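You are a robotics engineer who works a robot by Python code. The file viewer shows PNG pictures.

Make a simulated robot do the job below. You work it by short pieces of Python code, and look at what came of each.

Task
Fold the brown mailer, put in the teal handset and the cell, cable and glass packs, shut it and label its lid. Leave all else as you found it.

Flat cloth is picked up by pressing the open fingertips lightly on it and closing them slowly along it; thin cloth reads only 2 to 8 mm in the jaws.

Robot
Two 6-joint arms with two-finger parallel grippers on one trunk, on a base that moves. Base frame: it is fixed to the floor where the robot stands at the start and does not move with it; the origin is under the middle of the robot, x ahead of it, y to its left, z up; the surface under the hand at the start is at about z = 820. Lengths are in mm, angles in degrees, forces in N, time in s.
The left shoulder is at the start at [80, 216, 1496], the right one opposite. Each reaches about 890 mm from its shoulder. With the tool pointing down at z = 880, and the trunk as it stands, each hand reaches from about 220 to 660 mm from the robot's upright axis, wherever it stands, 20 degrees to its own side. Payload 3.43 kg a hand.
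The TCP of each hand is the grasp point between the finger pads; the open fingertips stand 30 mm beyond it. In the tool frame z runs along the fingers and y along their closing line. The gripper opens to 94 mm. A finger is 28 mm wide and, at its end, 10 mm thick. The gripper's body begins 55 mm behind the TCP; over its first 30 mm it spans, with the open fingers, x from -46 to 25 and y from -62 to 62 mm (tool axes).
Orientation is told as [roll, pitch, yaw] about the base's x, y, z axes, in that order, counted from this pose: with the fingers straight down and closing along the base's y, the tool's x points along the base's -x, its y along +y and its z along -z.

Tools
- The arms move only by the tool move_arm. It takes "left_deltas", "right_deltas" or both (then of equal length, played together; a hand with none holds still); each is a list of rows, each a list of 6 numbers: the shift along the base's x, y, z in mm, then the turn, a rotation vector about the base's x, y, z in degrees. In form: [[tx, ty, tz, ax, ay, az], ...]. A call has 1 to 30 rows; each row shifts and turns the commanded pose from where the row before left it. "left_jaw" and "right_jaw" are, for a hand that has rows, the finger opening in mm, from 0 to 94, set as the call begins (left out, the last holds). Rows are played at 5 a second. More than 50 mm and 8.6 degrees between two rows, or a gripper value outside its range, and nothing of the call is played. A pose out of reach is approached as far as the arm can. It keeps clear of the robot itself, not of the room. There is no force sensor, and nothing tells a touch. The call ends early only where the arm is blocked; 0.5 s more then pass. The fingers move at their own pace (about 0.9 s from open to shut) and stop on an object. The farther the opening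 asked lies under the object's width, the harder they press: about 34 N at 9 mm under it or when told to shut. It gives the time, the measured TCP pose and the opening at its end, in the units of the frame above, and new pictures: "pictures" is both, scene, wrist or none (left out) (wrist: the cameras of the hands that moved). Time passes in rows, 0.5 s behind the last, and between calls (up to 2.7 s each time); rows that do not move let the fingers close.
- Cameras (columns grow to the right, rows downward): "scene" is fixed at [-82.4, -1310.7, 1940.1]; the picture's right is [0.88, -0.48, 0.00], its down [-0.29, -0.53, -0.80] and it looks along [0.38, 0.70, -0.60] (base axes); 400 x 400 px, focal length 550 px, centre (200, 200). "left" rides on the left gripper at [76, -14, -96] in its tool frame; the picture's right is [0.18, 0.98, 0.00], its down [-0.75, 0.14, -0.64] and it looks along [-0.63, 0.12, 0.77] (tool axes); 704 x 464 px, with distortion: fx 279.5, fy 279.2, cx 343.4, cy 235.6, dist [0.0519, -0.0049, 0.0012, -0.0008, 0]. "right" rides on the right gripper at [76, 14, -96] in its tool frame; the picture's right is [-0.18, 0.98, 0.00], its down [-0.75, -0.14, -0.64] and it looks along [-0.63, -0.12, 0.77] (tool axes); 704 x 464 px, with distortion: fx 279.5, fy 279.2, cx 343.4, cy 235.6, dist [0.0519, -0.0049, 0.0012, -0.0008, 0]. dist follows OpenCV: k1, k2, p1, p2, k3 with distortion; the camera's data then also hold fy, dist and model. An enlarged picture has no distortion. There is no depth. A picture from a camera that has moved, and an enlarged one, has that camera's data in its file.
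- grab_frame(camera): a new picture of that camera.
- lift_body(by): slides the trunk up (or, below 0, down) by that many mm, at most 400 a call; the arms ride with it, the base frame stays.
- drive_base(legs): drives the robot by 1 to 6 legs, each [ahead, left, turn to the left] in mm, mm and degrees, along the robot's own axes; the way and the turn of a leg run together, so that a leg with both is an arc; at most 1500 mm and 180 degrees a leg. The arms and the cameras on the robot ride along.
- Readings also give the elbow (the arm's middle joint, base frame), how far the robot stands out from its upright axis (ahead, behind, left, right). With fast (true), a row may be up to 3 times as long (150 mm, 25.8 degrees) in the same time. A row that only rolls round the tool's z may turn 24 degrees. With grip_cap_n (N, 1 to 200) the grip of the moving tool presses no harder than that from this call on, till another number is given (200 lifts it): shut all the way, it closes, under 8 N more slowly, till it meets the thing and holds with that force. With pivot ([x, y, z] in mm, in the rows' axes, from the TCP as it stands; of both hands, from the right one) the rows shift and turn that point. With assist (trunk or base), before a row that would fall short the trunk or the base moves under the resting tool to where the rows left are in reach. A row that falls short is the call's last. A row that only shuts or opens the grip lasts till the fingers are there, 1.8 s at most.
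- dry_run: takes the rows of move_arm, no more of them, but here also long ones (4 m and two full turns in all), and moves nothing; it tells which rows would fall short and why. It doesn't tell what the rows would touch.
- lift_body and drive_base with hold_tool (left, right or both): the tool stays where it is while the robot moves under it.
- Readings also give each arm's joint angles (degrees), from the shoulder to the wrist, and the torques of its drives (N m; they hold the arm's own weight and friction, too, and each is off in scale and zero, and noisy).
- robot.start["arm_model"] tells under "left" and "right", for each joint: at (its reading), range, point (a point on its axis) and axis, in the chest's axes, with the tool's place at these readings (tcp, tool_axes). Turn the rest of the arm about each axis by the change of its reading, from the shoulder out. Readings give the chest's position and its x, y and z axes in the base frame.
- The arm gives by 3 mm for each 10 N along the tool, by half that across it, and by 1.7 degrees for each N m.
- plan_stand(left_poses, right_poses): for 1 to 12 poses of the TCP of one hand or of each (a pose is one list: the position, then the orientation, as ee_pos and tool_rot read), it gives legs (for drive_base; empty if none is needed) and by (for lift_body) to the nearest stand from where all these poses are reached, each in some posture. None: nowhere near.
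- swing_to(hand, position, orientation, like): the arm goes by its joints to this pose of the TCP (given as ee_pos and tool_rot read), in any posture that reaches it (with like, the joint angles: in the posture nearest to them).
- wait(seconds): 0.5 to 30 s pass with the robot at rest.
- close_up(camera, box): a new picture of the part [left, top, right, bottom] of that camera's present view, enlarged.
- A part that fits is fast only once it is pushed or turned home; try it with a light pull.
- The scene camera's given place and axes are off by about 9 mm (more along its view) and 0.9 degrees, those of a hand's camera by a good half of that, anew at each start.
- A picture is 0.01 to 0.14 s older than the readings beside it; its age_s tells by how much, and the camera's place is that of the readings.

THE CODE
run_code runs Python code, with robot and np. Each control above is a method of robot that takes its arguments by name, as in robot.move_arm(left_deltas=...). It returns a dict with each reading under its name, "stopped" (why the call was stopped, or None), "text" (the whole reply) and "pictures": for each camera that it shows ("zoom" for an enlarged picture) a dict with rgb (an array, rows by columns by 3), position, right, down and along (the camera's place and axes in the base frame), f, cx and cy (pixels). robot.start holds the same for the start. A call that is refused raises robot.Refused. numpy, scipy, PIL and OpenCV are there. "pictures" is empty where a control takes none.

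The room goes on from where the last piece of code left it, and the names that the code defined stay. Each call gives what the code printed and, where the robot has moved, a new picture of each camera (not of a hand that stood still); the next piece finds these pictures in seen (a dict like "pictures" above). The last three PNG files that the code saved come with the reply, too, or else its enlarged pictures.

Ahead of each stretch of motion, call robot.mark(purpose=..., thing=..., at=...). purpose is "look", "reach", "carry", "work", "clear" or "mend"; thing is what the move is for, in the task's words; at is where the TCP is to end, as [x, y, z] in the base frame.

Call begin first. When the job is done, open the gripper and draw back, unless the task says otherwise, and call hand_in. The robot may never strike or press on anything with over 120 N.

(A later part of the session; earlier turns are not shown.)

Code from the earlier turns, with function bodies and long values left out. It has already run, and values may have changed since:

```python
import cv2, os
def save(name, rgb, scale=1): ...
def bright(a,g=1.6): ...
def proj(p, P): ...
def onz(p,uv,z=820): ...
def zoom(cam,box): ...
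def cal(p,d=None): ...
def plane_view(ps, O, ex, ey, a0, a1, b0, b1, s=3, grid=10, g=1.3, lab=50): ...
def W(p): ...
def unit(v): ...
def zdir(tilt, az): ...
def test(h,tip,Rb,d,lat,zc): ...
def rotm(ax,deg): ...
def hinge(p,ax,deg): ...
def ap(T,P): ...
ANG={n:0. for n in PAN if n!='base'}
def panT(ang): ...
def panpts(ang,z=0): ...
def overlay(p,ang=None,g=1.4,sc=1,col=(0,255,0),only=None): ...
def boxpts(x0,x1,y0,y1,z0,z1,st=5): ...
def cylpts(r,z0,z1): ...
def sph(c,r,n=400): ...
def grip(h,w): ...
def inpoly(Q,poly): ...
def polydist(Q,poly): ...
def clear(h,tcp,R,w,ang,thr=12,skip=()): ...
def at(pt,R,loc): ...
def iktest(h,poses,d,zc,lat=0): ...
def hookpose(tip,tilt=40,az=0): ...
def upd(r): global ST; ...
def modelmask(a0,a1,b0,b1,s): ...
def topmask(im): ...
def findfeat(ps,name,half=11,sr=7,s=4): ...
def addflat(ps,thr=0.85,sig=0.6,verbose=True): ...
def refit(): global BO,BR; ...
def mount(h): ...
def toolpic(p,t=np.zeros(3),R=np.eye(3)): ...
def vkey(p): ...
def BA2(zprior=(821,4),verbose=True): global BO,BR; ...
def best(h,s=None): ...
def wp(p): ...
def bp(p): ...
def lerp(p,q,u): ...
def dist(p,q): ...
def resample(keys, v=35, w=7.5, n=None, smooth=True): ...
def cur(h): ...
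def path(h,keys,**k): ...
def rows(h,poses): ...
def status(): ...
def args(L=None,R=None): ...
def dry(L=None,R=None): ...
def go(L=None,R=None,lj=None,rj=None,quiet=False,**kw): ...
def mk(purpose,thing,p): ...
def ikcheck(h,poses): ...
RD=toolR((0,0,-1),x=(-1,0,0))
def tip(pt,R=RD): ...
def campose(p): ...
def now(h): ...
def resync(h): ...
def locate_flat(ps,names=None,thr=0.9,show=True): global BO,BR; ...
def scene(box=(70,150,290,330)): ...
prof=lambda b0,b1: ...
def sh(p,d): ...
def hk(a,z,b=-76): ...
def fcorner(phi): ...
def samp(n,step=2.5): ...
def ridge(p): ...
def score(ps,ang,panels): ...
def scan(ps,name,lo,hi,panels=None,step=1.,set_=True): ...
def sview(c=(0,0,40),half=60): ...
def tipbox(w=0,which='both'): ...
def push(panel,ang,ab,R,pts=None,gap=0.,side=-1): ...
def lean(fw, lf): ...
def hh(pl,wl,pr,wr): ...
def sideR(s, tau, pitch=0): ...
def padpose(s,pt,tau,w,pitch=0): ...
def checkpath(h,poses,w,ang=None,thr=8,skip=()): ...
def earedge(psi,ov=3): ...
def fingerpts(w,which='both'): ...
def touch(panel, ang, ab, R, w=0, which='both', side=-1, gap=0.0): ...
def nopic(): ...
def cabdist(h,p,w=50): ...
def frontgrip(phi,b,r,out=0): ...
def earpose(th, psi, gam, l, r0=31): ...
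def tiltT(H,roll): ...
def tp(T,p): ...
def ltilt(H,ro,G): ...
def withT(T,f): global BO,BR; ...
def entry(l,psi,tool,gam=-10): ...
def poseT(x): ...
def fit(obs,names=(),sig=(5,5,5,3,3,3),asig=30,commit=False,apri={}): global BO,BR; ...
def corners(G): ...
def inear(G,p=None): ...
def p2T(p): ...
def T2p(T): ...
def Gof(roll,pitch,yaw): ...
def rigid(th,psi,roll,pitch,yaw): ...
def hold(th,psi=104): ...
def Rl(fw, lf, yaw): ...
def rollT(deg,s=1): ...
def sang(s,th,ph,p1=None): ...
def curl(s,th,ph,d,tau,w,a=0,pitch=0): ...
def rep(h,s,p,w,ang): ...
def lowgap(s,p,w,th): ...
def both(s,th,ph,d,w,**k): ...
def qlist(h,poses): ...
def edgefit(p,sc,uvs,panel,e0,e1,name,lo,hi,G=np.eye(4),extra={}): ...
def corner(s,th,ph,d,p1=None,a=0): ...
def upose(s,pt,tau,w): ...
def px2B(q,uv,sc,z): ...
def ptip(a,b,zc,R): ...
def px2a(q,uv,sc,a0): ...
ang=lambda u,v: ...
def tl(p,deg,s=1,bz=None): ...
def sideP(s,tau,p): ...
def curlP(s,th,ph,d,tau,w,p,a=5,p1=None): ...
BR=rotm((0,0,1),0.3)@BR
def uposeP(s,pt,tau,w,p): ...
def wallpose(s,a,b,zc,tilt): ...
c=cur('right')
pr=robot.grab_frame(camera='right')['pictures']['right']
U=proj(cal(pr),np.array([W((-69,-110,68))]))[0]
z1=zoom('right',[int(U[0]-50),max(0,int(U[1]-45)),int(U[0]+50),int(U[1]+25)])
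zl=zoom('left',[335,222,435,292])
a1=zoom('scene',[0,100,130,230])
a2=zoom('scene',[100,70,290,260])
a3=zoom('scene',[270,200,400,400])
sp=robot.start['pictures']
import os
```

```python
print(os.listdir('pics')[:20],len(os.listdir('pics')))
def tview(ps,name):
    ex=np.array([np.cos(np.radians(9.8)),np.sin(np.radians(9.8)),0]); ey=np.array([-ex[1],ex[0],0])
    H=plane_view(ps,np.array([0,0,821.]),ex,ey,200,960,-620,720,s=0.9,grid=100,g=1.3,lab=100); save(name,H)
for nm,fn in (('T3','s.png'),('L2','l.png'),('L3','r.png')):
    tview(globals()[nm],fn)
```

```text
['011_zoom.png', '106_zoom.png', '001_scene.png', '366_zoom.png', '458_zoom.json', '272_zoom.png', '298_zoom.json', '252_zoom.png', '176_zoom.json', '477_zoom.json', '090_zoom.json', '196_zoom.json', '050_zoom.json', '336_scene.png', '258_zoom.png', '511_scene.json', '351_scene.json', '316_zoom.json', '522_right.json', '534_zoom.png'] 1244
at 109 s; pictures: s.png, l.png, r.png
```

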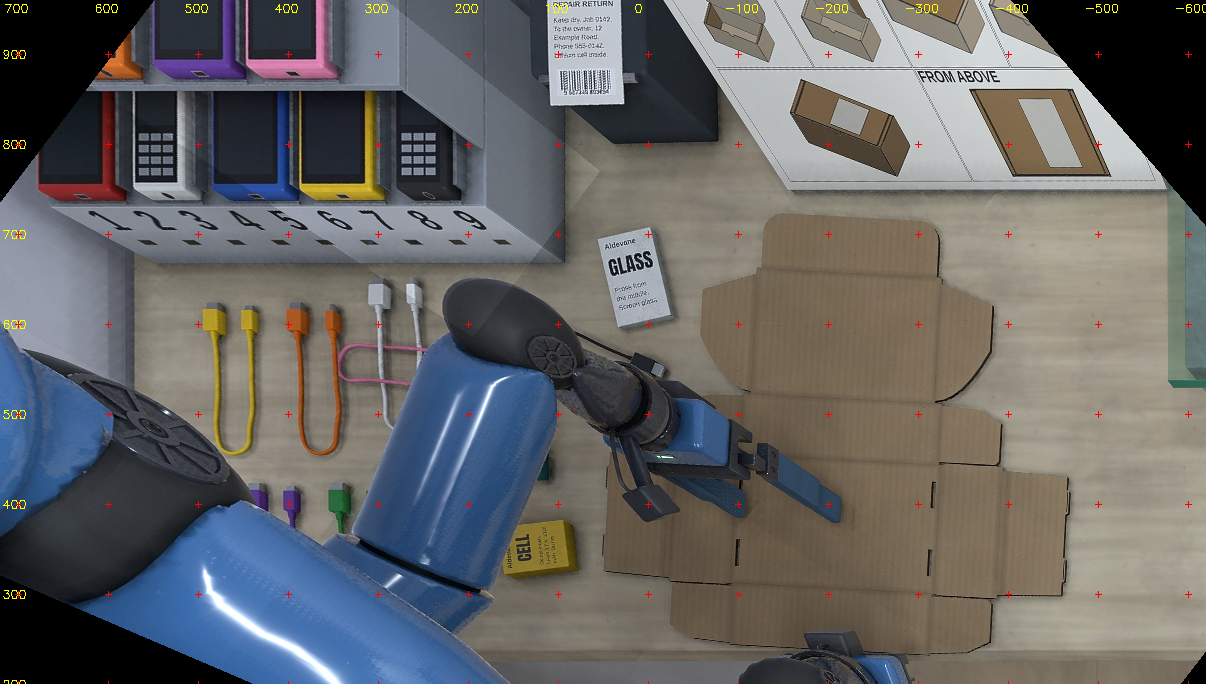

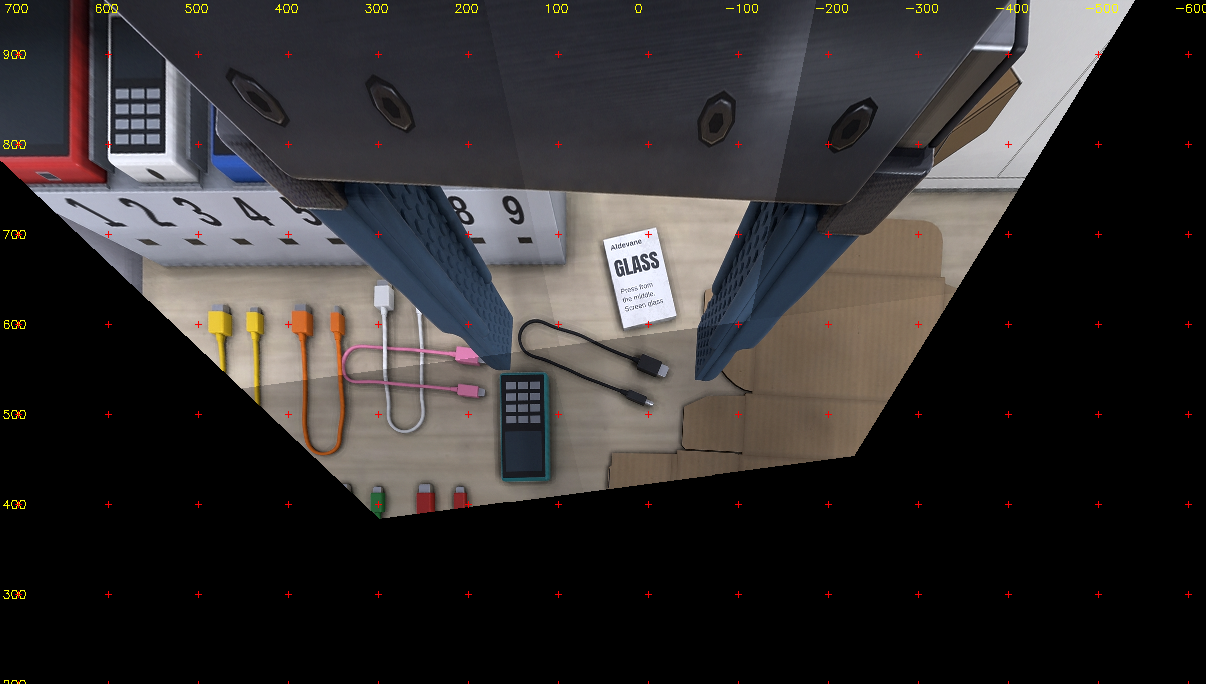

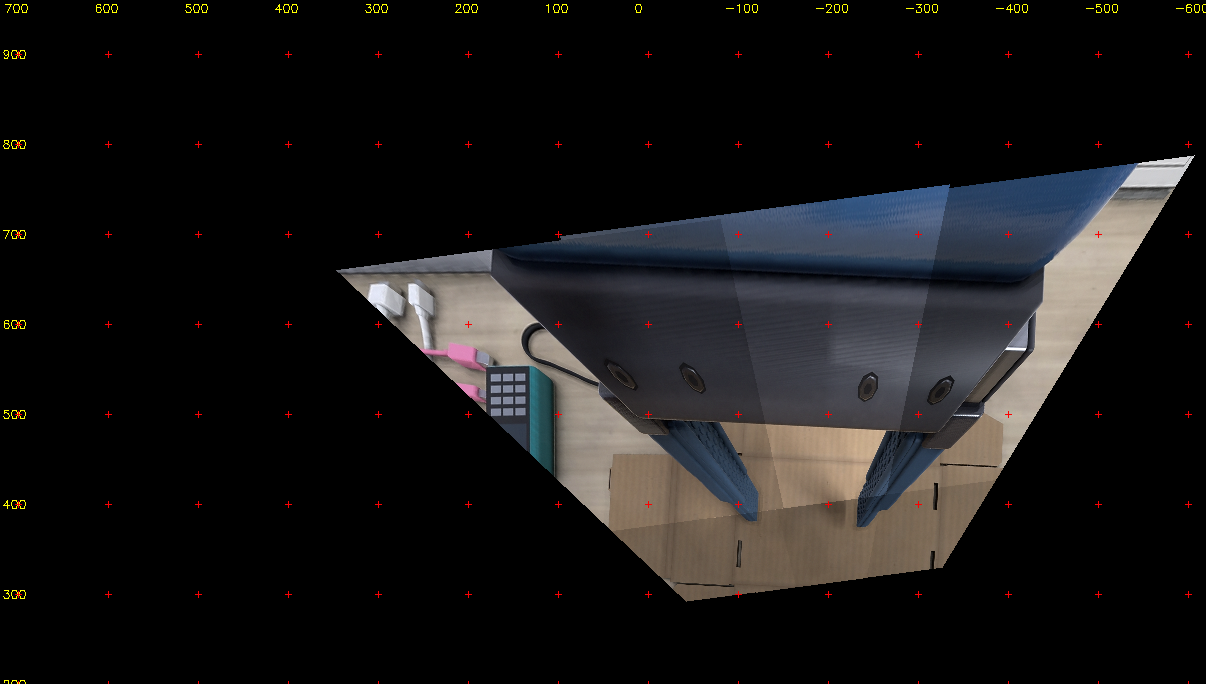

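```python
from PIL import Image
fs=sorted(f for f in os.listdir('pics') if f.endswith('_scene.png')); print(len(fs),fs[-14:])
ims=[np.array(Image.open('pics/'+f).convert('RGB')).astype(float) for f in fs]
# per pixel: mean over frames where the pixel is not robot-blue or black
S=np.zeros((400,400,3)); N=np.zeros((400,400,1))
from scipy import ndimage
for im in ims:
    rob=(im[...,2]>im[...,0]*1.35)|(im.max(2)<62)
    rob=ndimage.binary_opening(rob,iterations=3); rob=ndimage.binary_dilation(rob,iterations=3)
    S+=im*(~rob[...,None]); N+=~rob[...,None]
M=(S/np.maximum(N,1)).astype(np.uint8)
save('s.png',bright(M[100:260,0:160],1.3),6.5)
fl_=sorted(f for f in os.listdir('pics') if f.endswith('_left.png')); fr_=sorted(f for f in os.listdir('pics') if f.endswith('_right.png')); print(len(fl_),len(fr_))
def sheet(files,name,cols=5,sc=0.42):
    th=[cv2.putText(cv2.resize(bright(np.array(Image.open('pics/'+f).convert('RGB')),1.3),None,fx=sc,fy=sc,interpolation=cv2.INTER_AREA),f[:3],(3,14),0,.5,(255,255,0),1) for f in files]
    while len(th)%cols: th.append(np.zeros_like(th[0]))
    save(name,np.vstack([np.hstack(th[i:i+cols]) for i in range(0,len(th),cols)]))
def uniq(files):
    out=[];prev=None
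    for f in files:
        im=cv2.resize(np.array(Image.open('pics/'+f).convert('L')),(44,29),interpolation=cv2.INTER_AREA).astype(float)
        if prev is None or np.abs(im-prev).mean()>7: out.append(f); prev=im
    return out
ul,ur=uniq(fl_),uniq(fr_); print(len(ul),len(ur)); sheet(ul,'l.png'); sheet(ur,'r.png')
```

```text
66 ['504_scene.png', '508_scene.png', '511_scene.png', '515_scene.png', '520_scene.png', '522_scene.png', '526_scene.png', '530_scene.png', '535_scene.png', '540_scene.png', '545_scene.png', '548_scene.png', '561_scene.png', '567_scene.png']
92 112
62 47
at 109 s; pictures: s.png, r.png
```

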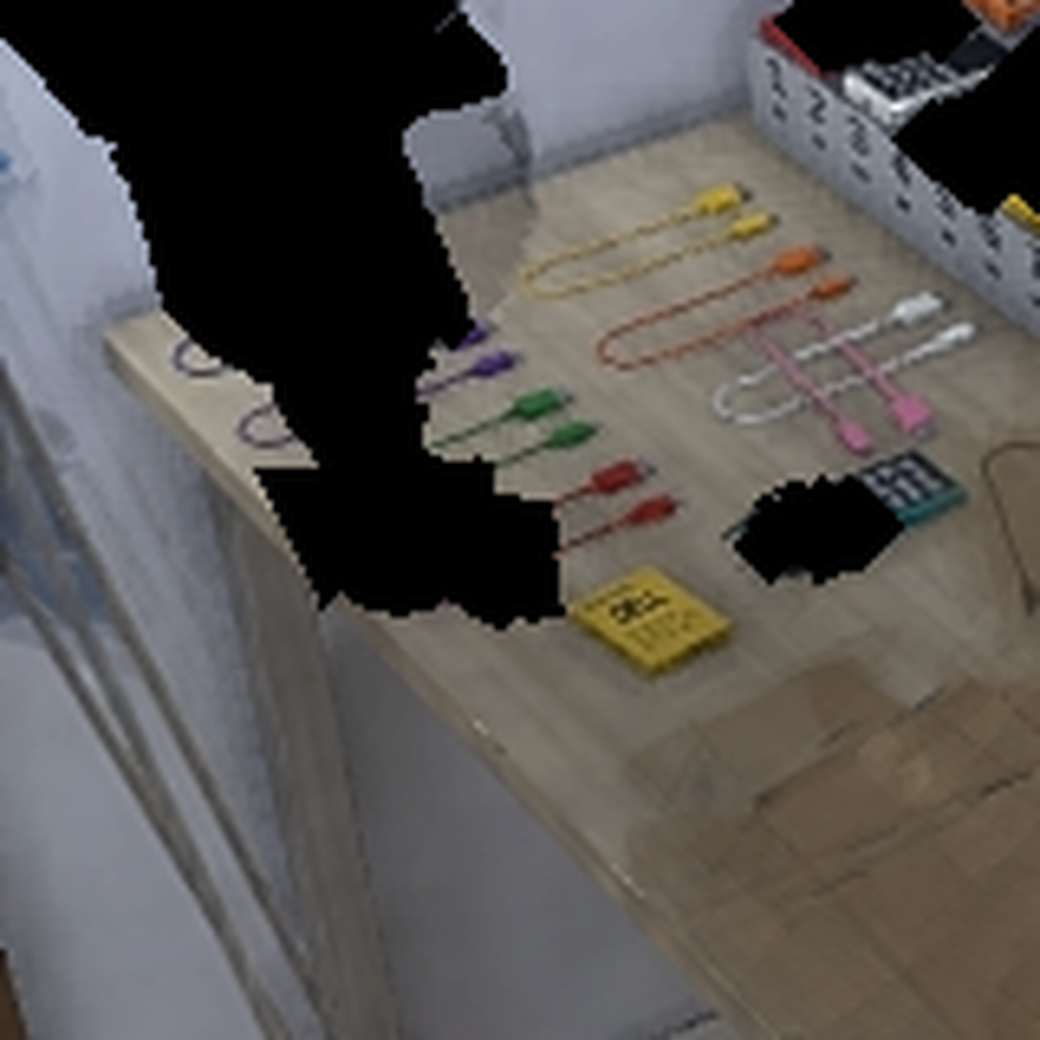

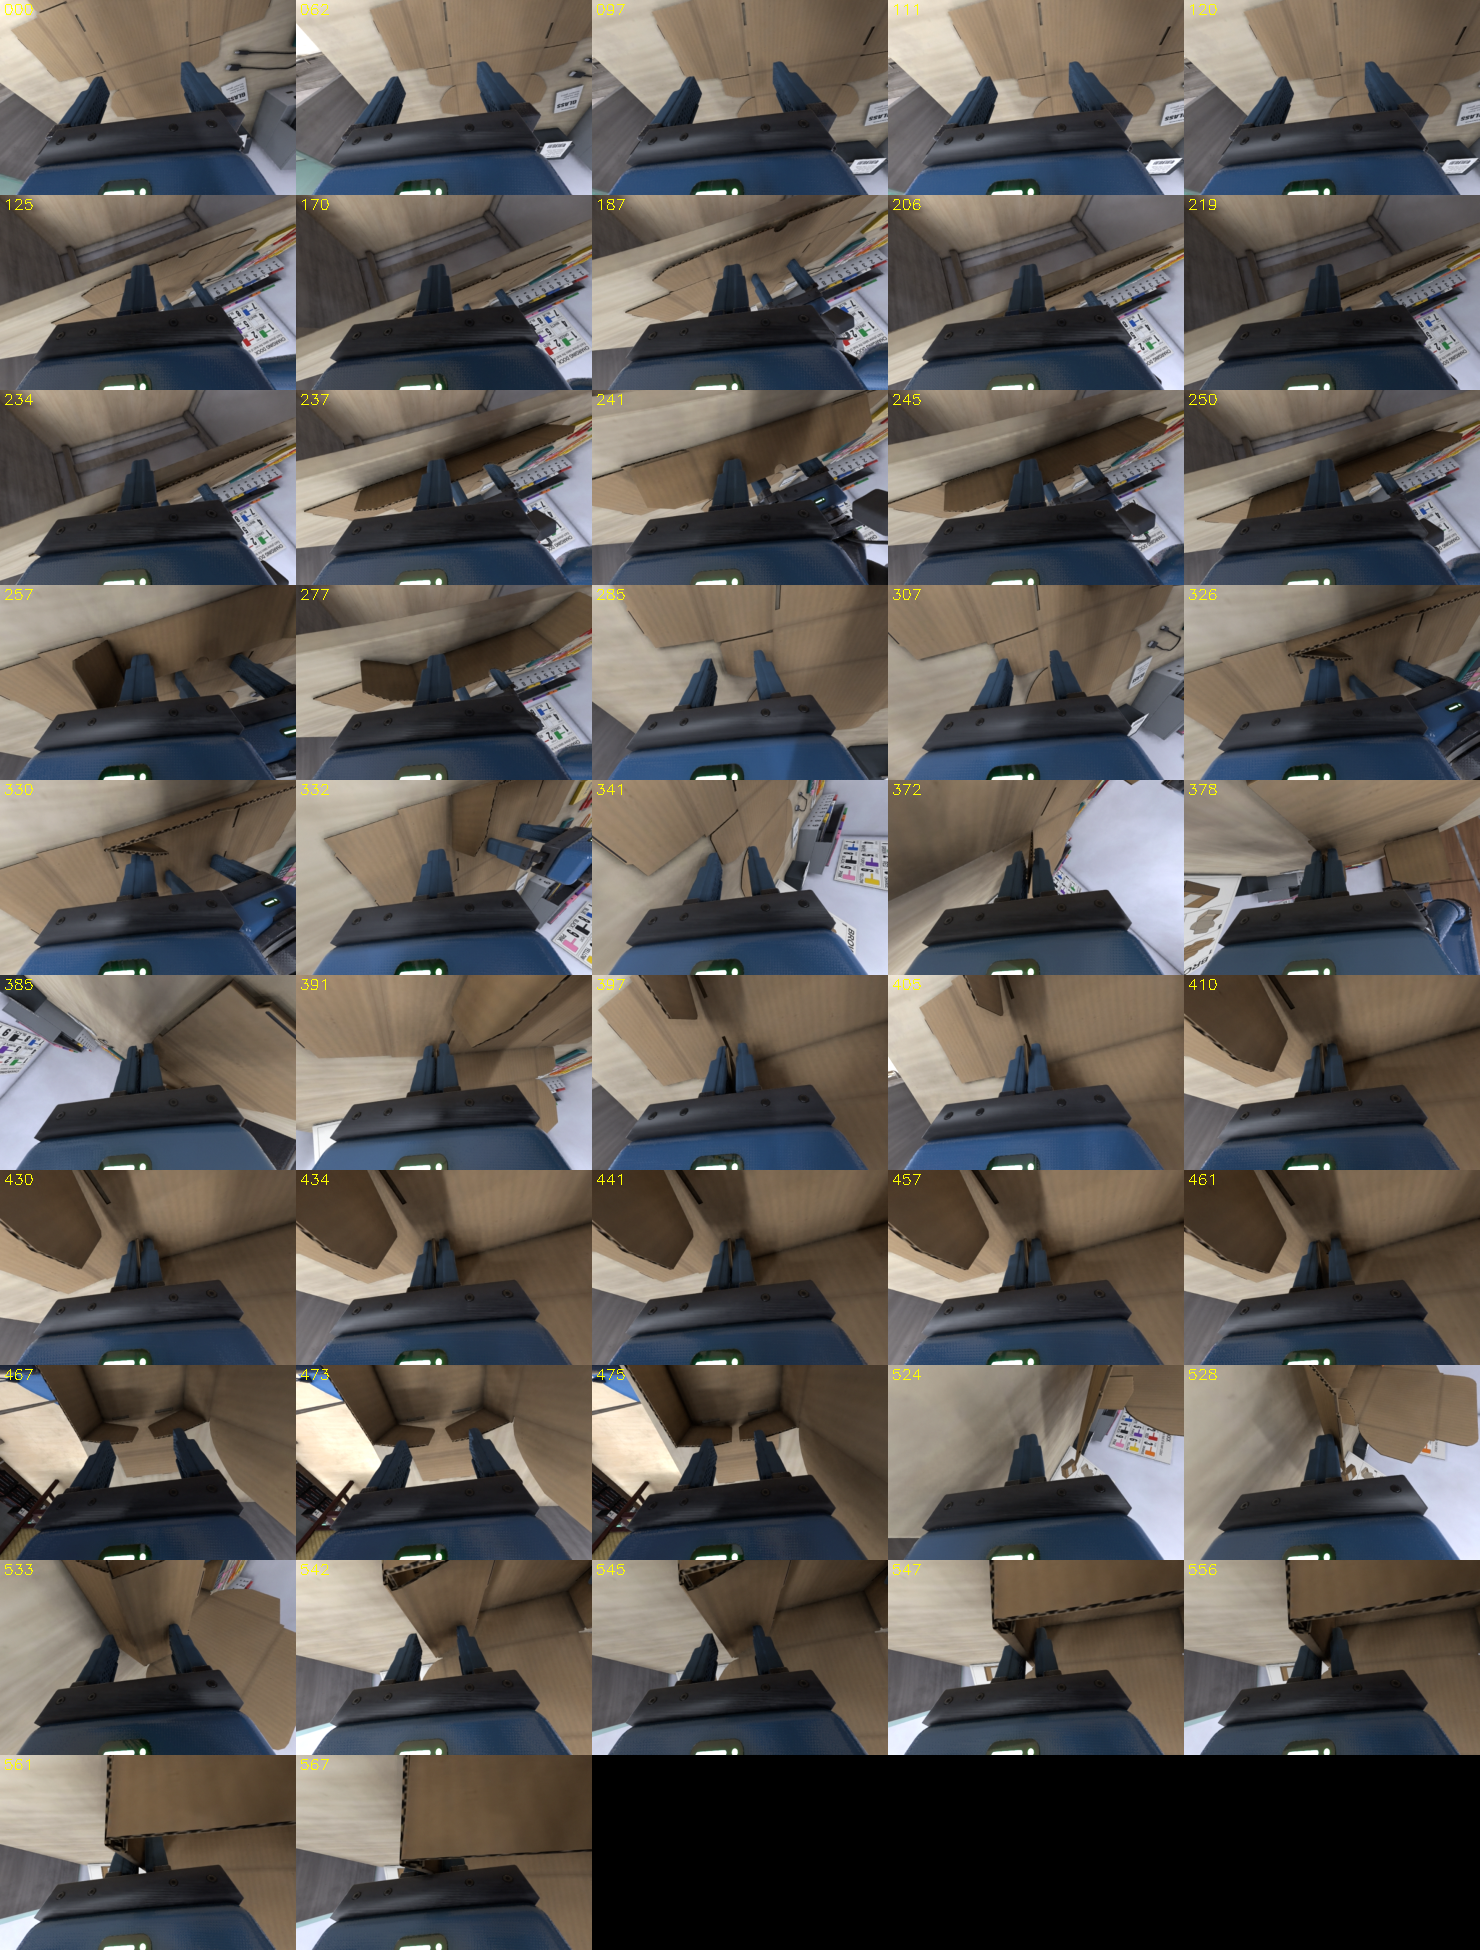

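```python
sheet(ul[:30],'l.png'); sheet(ul[30:],'r.png')
```

```text
at 109 s; pictures: l.png, r.png
```

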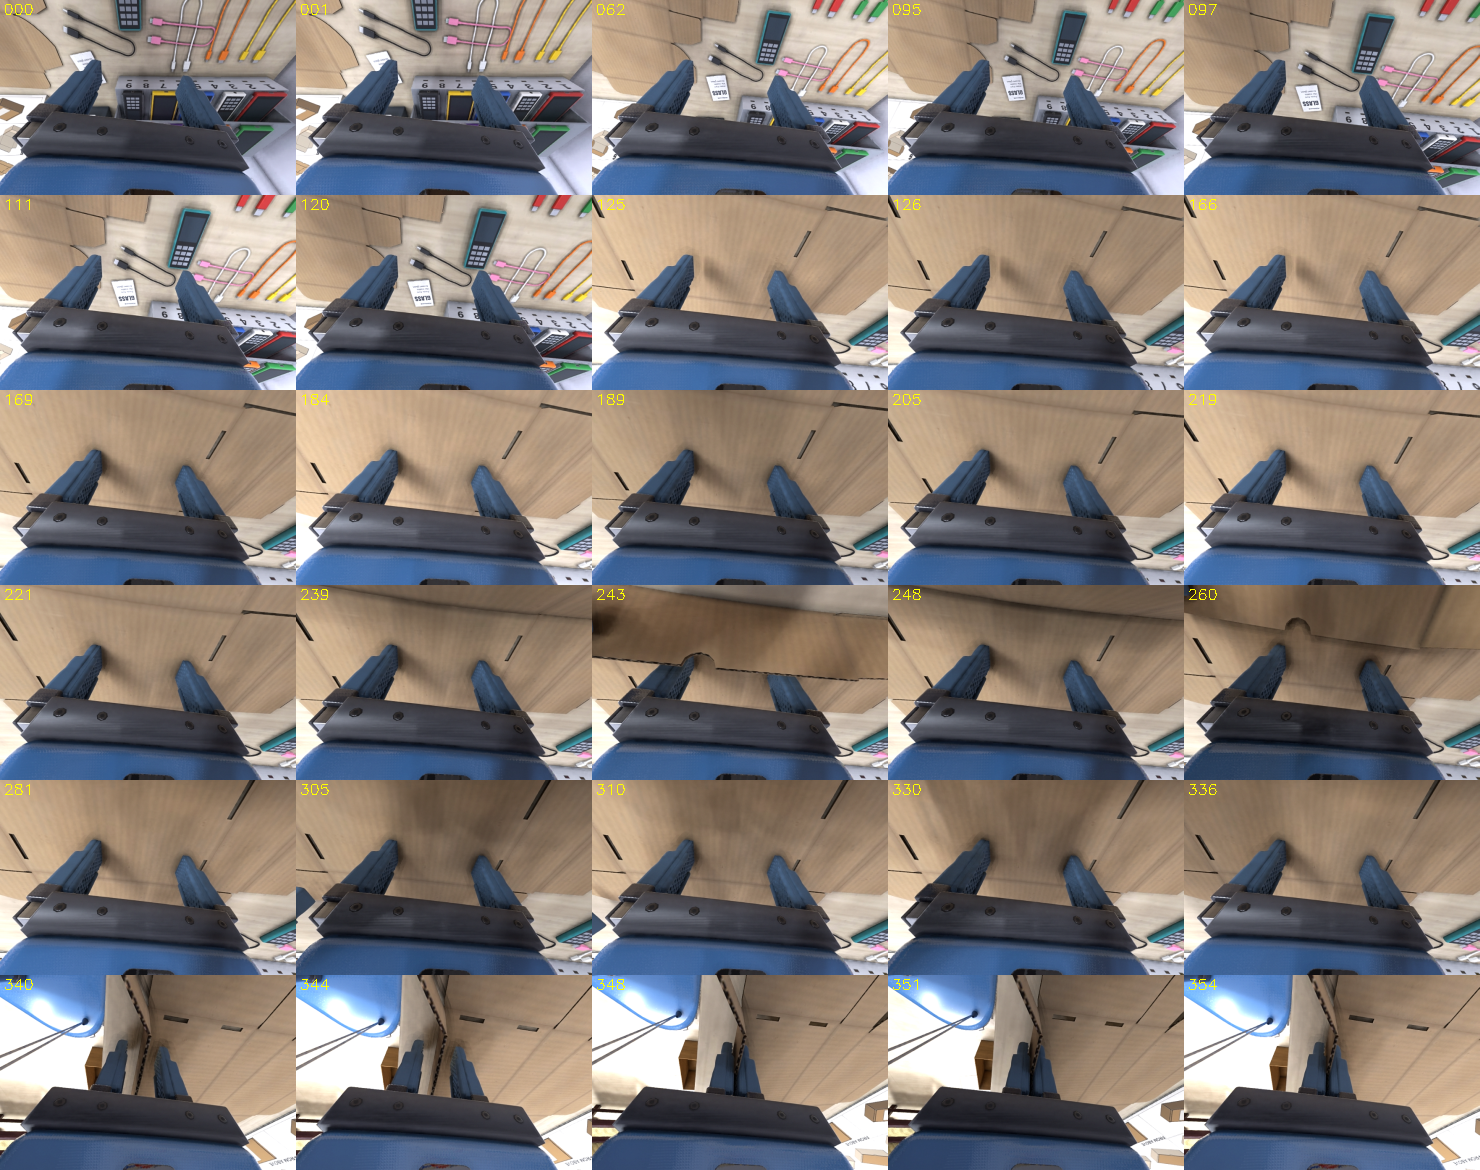

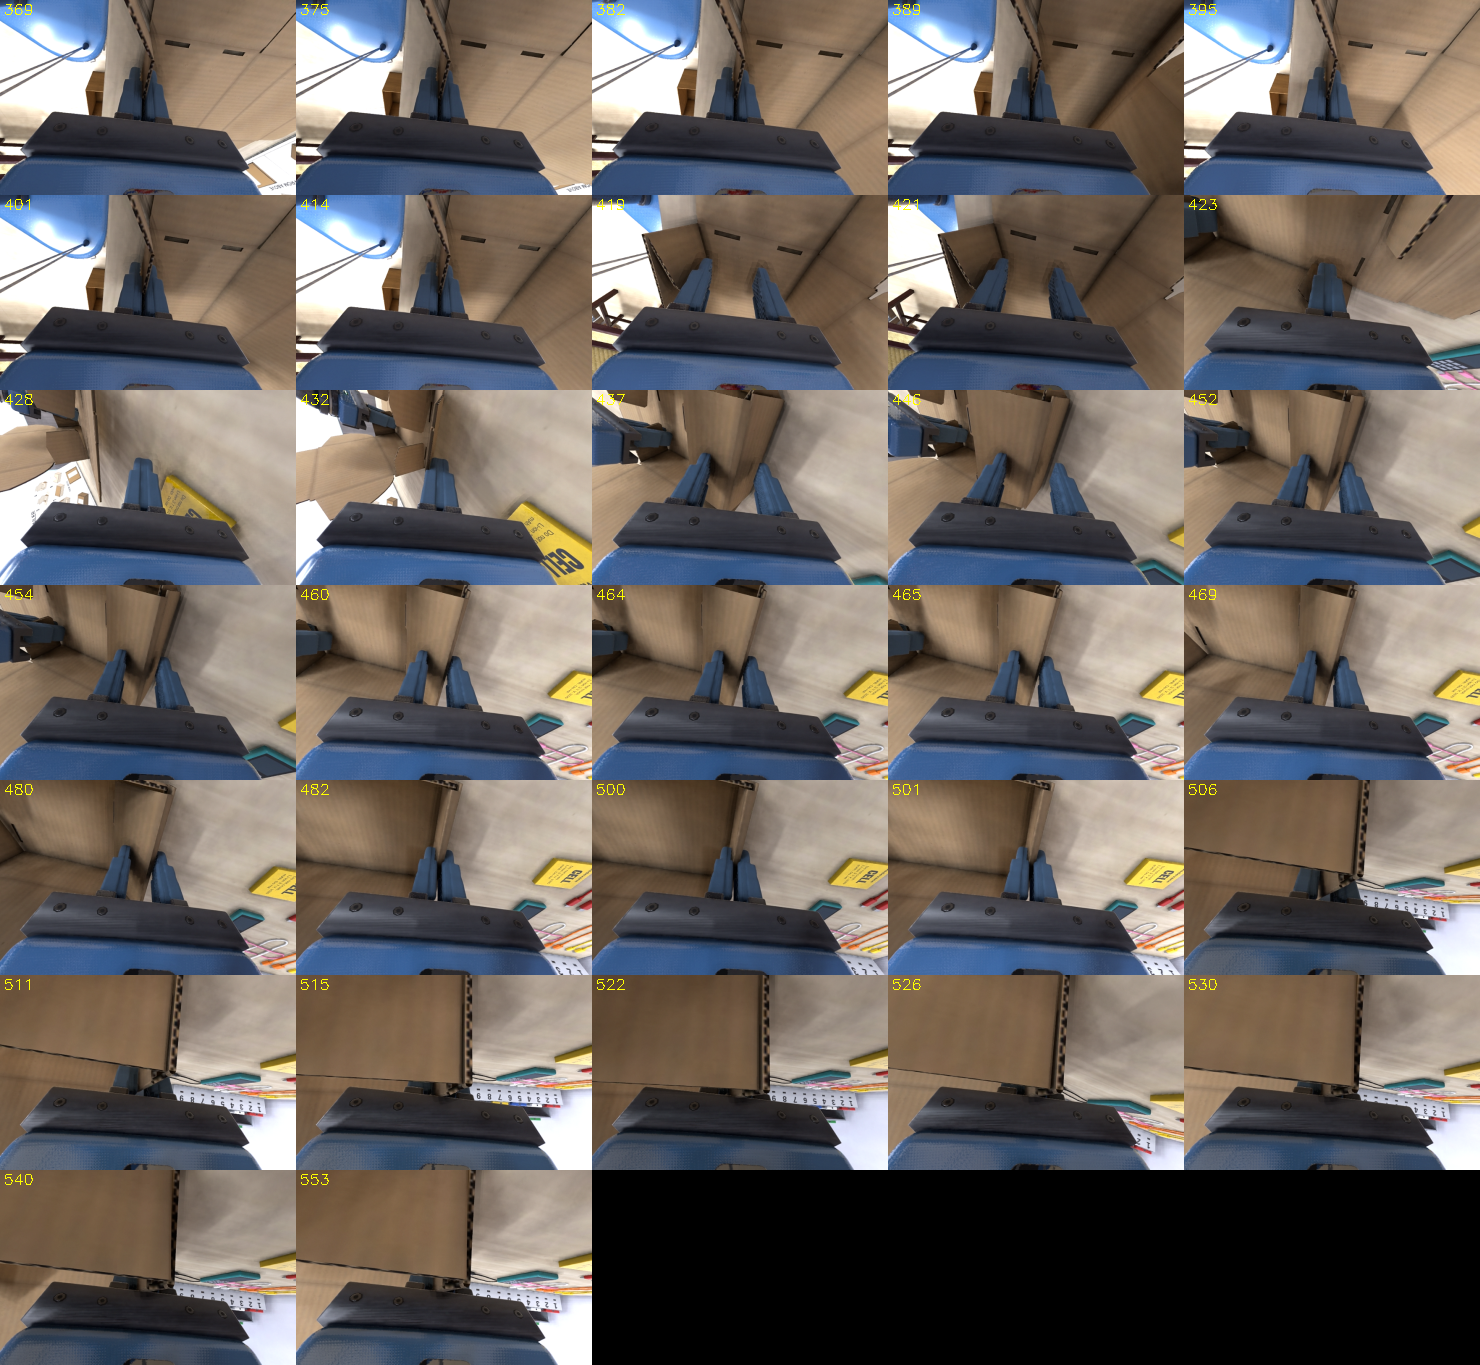

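```python
def Wp(pos,R): return bp((np.array(pos,float),R))      # world pose -> box-frame pose
def lookR(tilt,az):   # world: tool points to azimuth az, tilted from straight down; camera underneath
    return rotm((0,0,1),az)@rotm((0,1,0),-tilt)@RD
HS=np.array([458,212,821.]); hsyaw=9.8
cl,cr=cur('left'),cur('right')
hovL=Wp(HS+[0,0,30+75],lookR(0,hsyaw))
print(hovL[0])
L=[sh(cl,(0,0,2)),sh(cl,(0,0,4))]+resample([sh(cl,(0,0,4)),sh(cl,(-22,0,82)),(np.array([-10,190,135.]),sideP(1,0,24)),(np.array([70,300,130.]),sideP(1,0,8)),hovL],v=42,w=8)
lk=Wp((340,-440,1200),lookR(42,-72))
Rr=[sh(cr,(0,0,3)),sh(cr,(0,0,5))]+resample([sh(cr,(0,0,5)),sh(cr,(-22,2,82)),(np.array([-70,-150,200.]),BR.T@lookR(38,-8)),lk],v=42,w=8.3)
print(len(L),len(Rr)); checkpath('left',L[2:],66,thr=14); checkpath('right',Rr[2:],34,thr=14)
ikcheck('left',L); ikcheck('right',Rr); print(min(cabdist('right',p) for p in Rr)); dry(L=L,R=Rr)
```

```text
[153.0778402  334.91527083 103.35677544]
12 15
left near: {}
right near: {'f+/sR': (10.9, 0), 'f+/iR': (9.1, 0)}
left 12 rows; least margin (np.float64(12.3), 10, array([  16.,    9.,   97.,    0., -103.,  -10.])) max joint step 12.6 end [  17.   17.   85.   -0. -101.  -14.]
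right 15 rows; least margin (np.float64(-19.1), 14, array([ -16.,    3.,  151.,  -68., -134.,   37.])) max joint step 8.9 end [ -16.    3.  151.  -68. -134.   37.]
262.7
right hand would fall short: row 12, 13, 14, 15 (row 12: joint 3, 5 at its end (1 is at the shoulder); short by 24.0 mm and 6.0 degrees; no clear posture reaches the last pose from here; it does with the base 71.0 mm ahead and -71.0 to the left and the trunk moved by -300.0; with assist the robot looks for a place from which the rows are in reach)
at 109 s; pictures: scene
```

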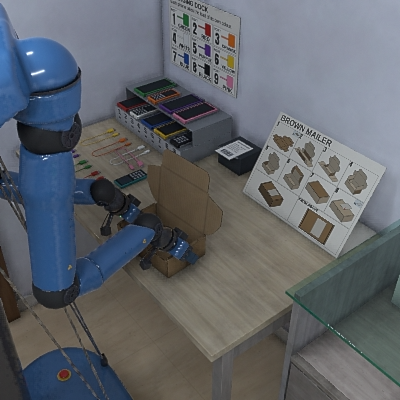

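```python
for pos,tilt,az in [((330,-680,1180),50,-70),((300,-700,1170),50,-80),((250,-720,1150),48,-90),((360,-640,1150),48,-65)]:
    lk=Wp(pos,lookR(tilt,az))
    Rr=[sh(cr,(0,0,3)),sh(cr,(0,0,5))]+resample([sh(cr,(0,0,5)),sh(cr,(-22,2,82)),(np.array([-60,-210,190.]),BR.T@lookR(40,-8)),lk],v=45,w=8.4)
    ikcheck('right',Rr); print(min(cabdist('right',p) for p in Rr))
```

```text
right 15 rows; least margin (np.float64(-2.7), 12, array([ 31., -15., 150., -23., -91.,  20.])) max joint step 9.6 end [ 42.  -4. 147. -26. -98.  20.]
170.2
right 16 rows; least margin (np.float64(-2.2), 12, array([ 28., -21., 149., -25., -88.,  25.])) max joint step 9.4 end [ 45.  -4. 146. -31. -98.  25.]
172.9
right 17 rows; least margin (np.float64(-2.3), 13, array([ 35., -23., 149., -26., -88.,  28.])) max joint step 9.5 end [ 53.  -7. 145. -31. -98.  28.]
180.9
right 14 rows; least margin (np.float64(0.7), 11, array([ 22., -18., 146., -24., -88.,  25.])) max joint step 9.5 end [ 33.  -7. 145. -28. -96.  25.]
158.9
at 109 s; pictures: none, as the robot has not moved
```

```python
for pos,tilt,az in [((400,-740,1160),52,-70),((370,-760,1150),52,-78),((420,-700,1150),52,-72)]:
    lk=Wp(pos,lookR(tilt,az))
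    Rr=[sh(cr,(0,0,3)),sh(cr,(0,0,5))]+resample([sh(cr,(0,0,5)),sh(cr,(-22,2,82)),(np.array([-45,-230,175.]),BR.T@lookR(40,-5)),lk],v=46,w=8.4)
    ikcheck('right',Rr); print(min(cabdist('right',p) for p in Rr))
lk=Wp((380,-750,1150),lookR(52,-75))
Rr=[sh(cr,(0,0,3)),sh(cr,(0,0,5))]+resample([sh(cr,(0,0,5)),sh(cr,(-22,2,82)),(np.array([-45,-230,175.]),BR.T@lookR(40,-5)),lk],v=46,w=8.4)
dry(L=L,R=Rr)
```

```text
right 16 rows; least margin (np.float64(8.3), 11, array([ 28., -15., 139., -16., -80.,  16.])) max joint step 9.5 end [ 43.   6. 130. -26. -89.  23.]
114.2
right 16 rows; least margin (np.float64(8.1), 10, array([ 24., -20., 139., -16., -77.,  17.])) max joint step 9.7 end [ 46.   5. 129. -30. -89.  27.]
117.9
right 15 rows; least margin (np.float64(9.7), 10, array([ 20., -16., 137., -20., -80.,  22.])) max joint step 9.9 end [ 34.   4. 130. -34. -91.  30.]
107.9
every row is in reach
at 109 s; pictures: scene
```

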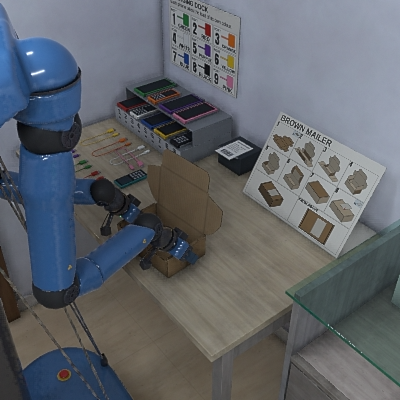

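```python
mk('reach','teal handset',hovL)
r=go(L=L,R=Rr,lj=70,rj=34)
pl=robot.grab_frame(camera='left')['pictures']['left']; pl['cam']='left'
pr=robot.grab_frame(camera='right')['pictures']['right']; pr['cam']='right'
save('r.png',bright(pr['rgb'],1.3)[::-1,::-1],1.9)
z=sview((0,0,40),50); z['cam']='scene'; save('s.png',bright(z['rgb'],1.5),2.5)
```

```text
left cmd [153.1 334.9 103.4] err [5.7 0.  3.3] fk err [4.1 0.1 3.4] rot [-0.2  1.1  1. ] jaw 70.2 q [  17.   18.   83.    0. -103.  -13.] tq [-0.25 15.73  6.38  0.    0.06 -0.07]
right cmd [-184.5 -569.3  327.4] err [-4.8  0.  -2.2] fk err [-3.8 -0.6 -1.8] rot [ 0.5  0.8 -0.8] jaw 34.1 q [ 45.   4. 130. -29. -89.  26.] tq [-0.28  8.67  6.09 -0.54  0.89 -0.01]
t 112.6 chest [-15.6, -194.7, 1440.8] stopped None
at 113 s; pictures: scene, right, left, r.png, s.png
```

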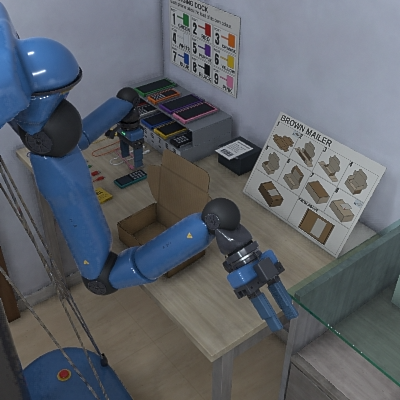

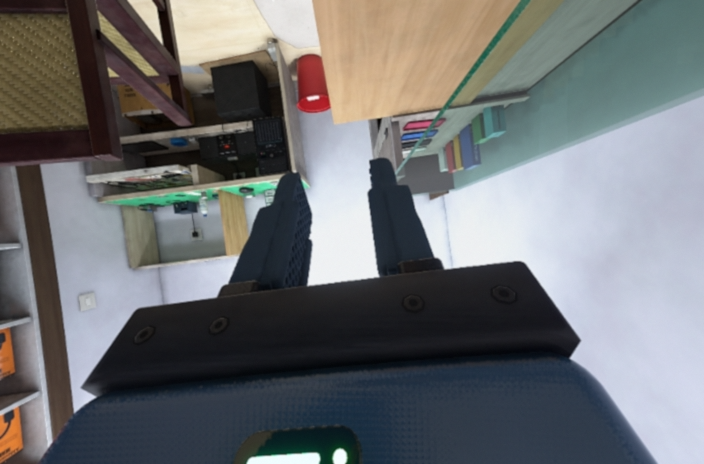

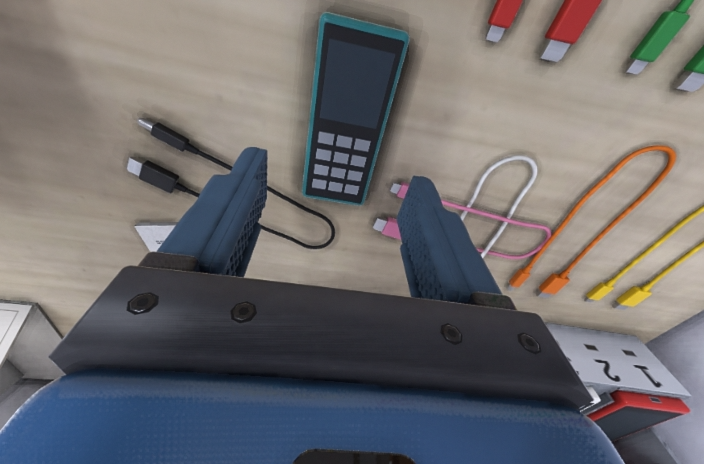

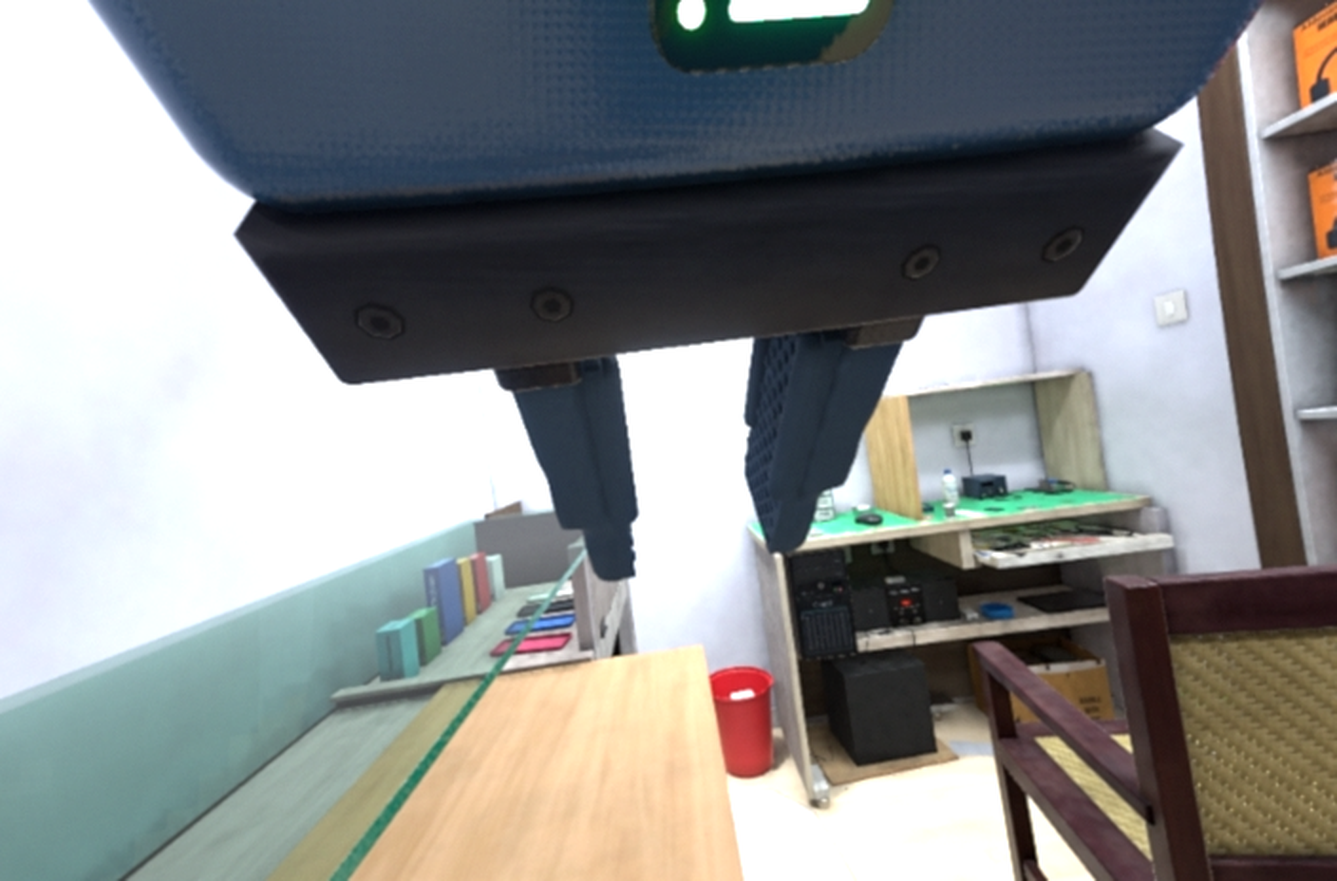

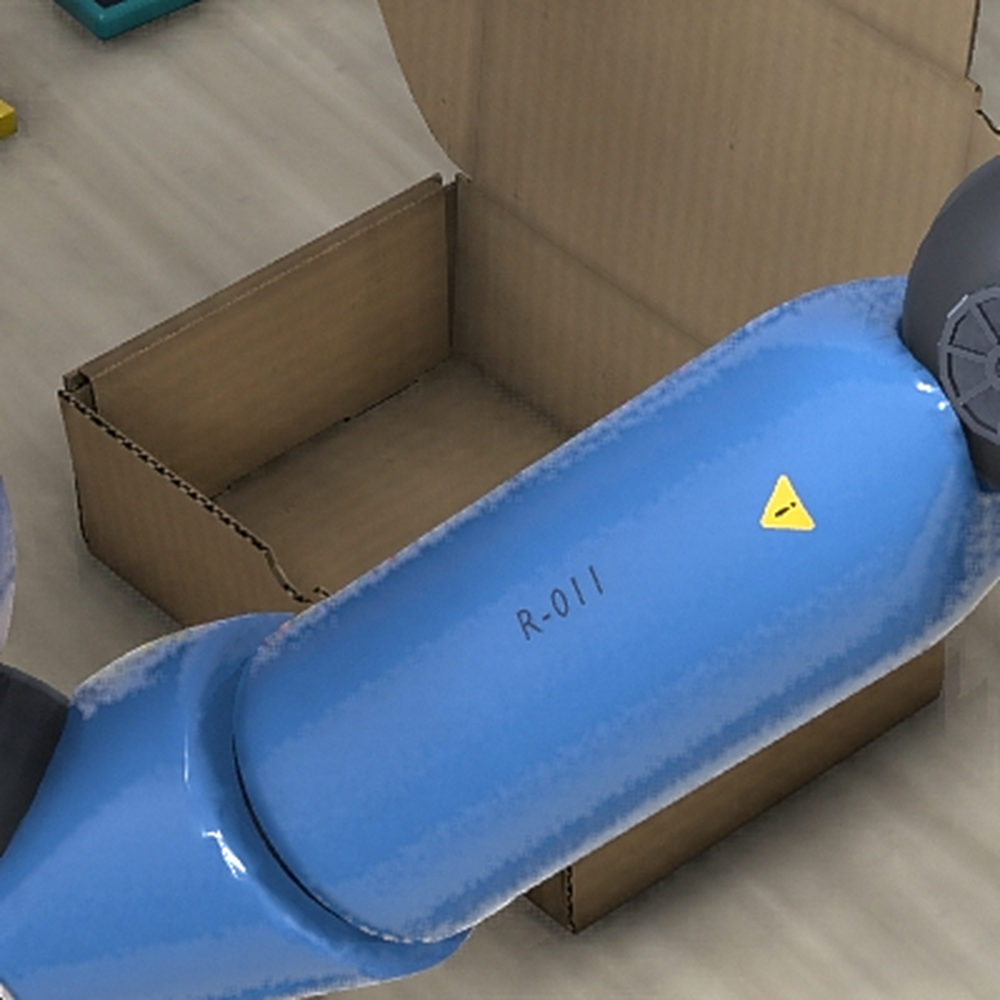

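```python
resync('left'); resync('right')
q=cal(pr); print(q['position'].round())
for nm,uv in [('tbl far-near corner',(334,122)),('tbl far edge',(440,108)),('tbl side edge top',(313,0)),('glass edge',(527,0)),('glass edge2',(400,175)),('bin foot',(310,56)),('chair top',(120,160))]:
    print(nm,[onz(q,uv,z_).round().tolist() for z_ in (0,600,750,820,987)])
Z=[zoom('right',b_) for b_ in ([380,70,530,190],[80,150,300,270],[300,0,560,130])]
for z_,fn in zip(Z,('l.png','r.png','s.png')): save(fn,bright(z_['rgb'],1.1)[::-1,::-1],1.6)
```

```text
[ 362. -625. 1152.]
tbl far-near corner [[815.0, -3584.0, 0.0], [579.0, -2043.0, 600.0], [520.0, -1657.0, 750.0], [493.0, -1477.0, 820.0], [427.0, -1048.0, 987.0]]
tbl far edge [[1926.0, -3435.0, 0.0], [1112.0, -1971.0, 600.0], [908.0, -1605.0, 750.0], [813.0, -1434.0, 820.0], [586.0, -1027.0, 987.0]]
tbl side edge top [[553.0, -2058.0, 0.0], [454.0, -1312.0, 600.0], [429.0, -1125.0, 750.0], [417.0, -1038.0, 820.0], [390.0, -830.0, 987.0]]
glass edge [[1756.0, -2104.0, 0.0], [1030.0, -1334.0, 600.0], [848.0, -1141.0, 750.0], [764.0, -1051.0, 820.0], [562.0, -837.0, 987.0]]
glass edge2 [[2771.0, -7079.0, 0.0], [1516.0, -3717.0, 600.0], [1203.0, -2876.0, 750.0], [1056.0, -2484.0, 820.0], [707.0, -1548.0, 987.0]]
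bin foot [[544.0, -2485.0, 0.0], [450.0, -1516.0, 600.0], [426.0, -1274.0, 750.0], [415.0, -1161.0, 820.0], [388.0, -891.0, 987.0]]
chair top [[-1648.0, -4341.0, 0.0], [-601.0, -2405.0, 600.0], [-339.0, -1921.0, 750.0], [-217.0, -1695.0, 820.0], [75.0, -1156.0, 987.0]]
at 113 s; pictures: l.png, r.png, s.png
```

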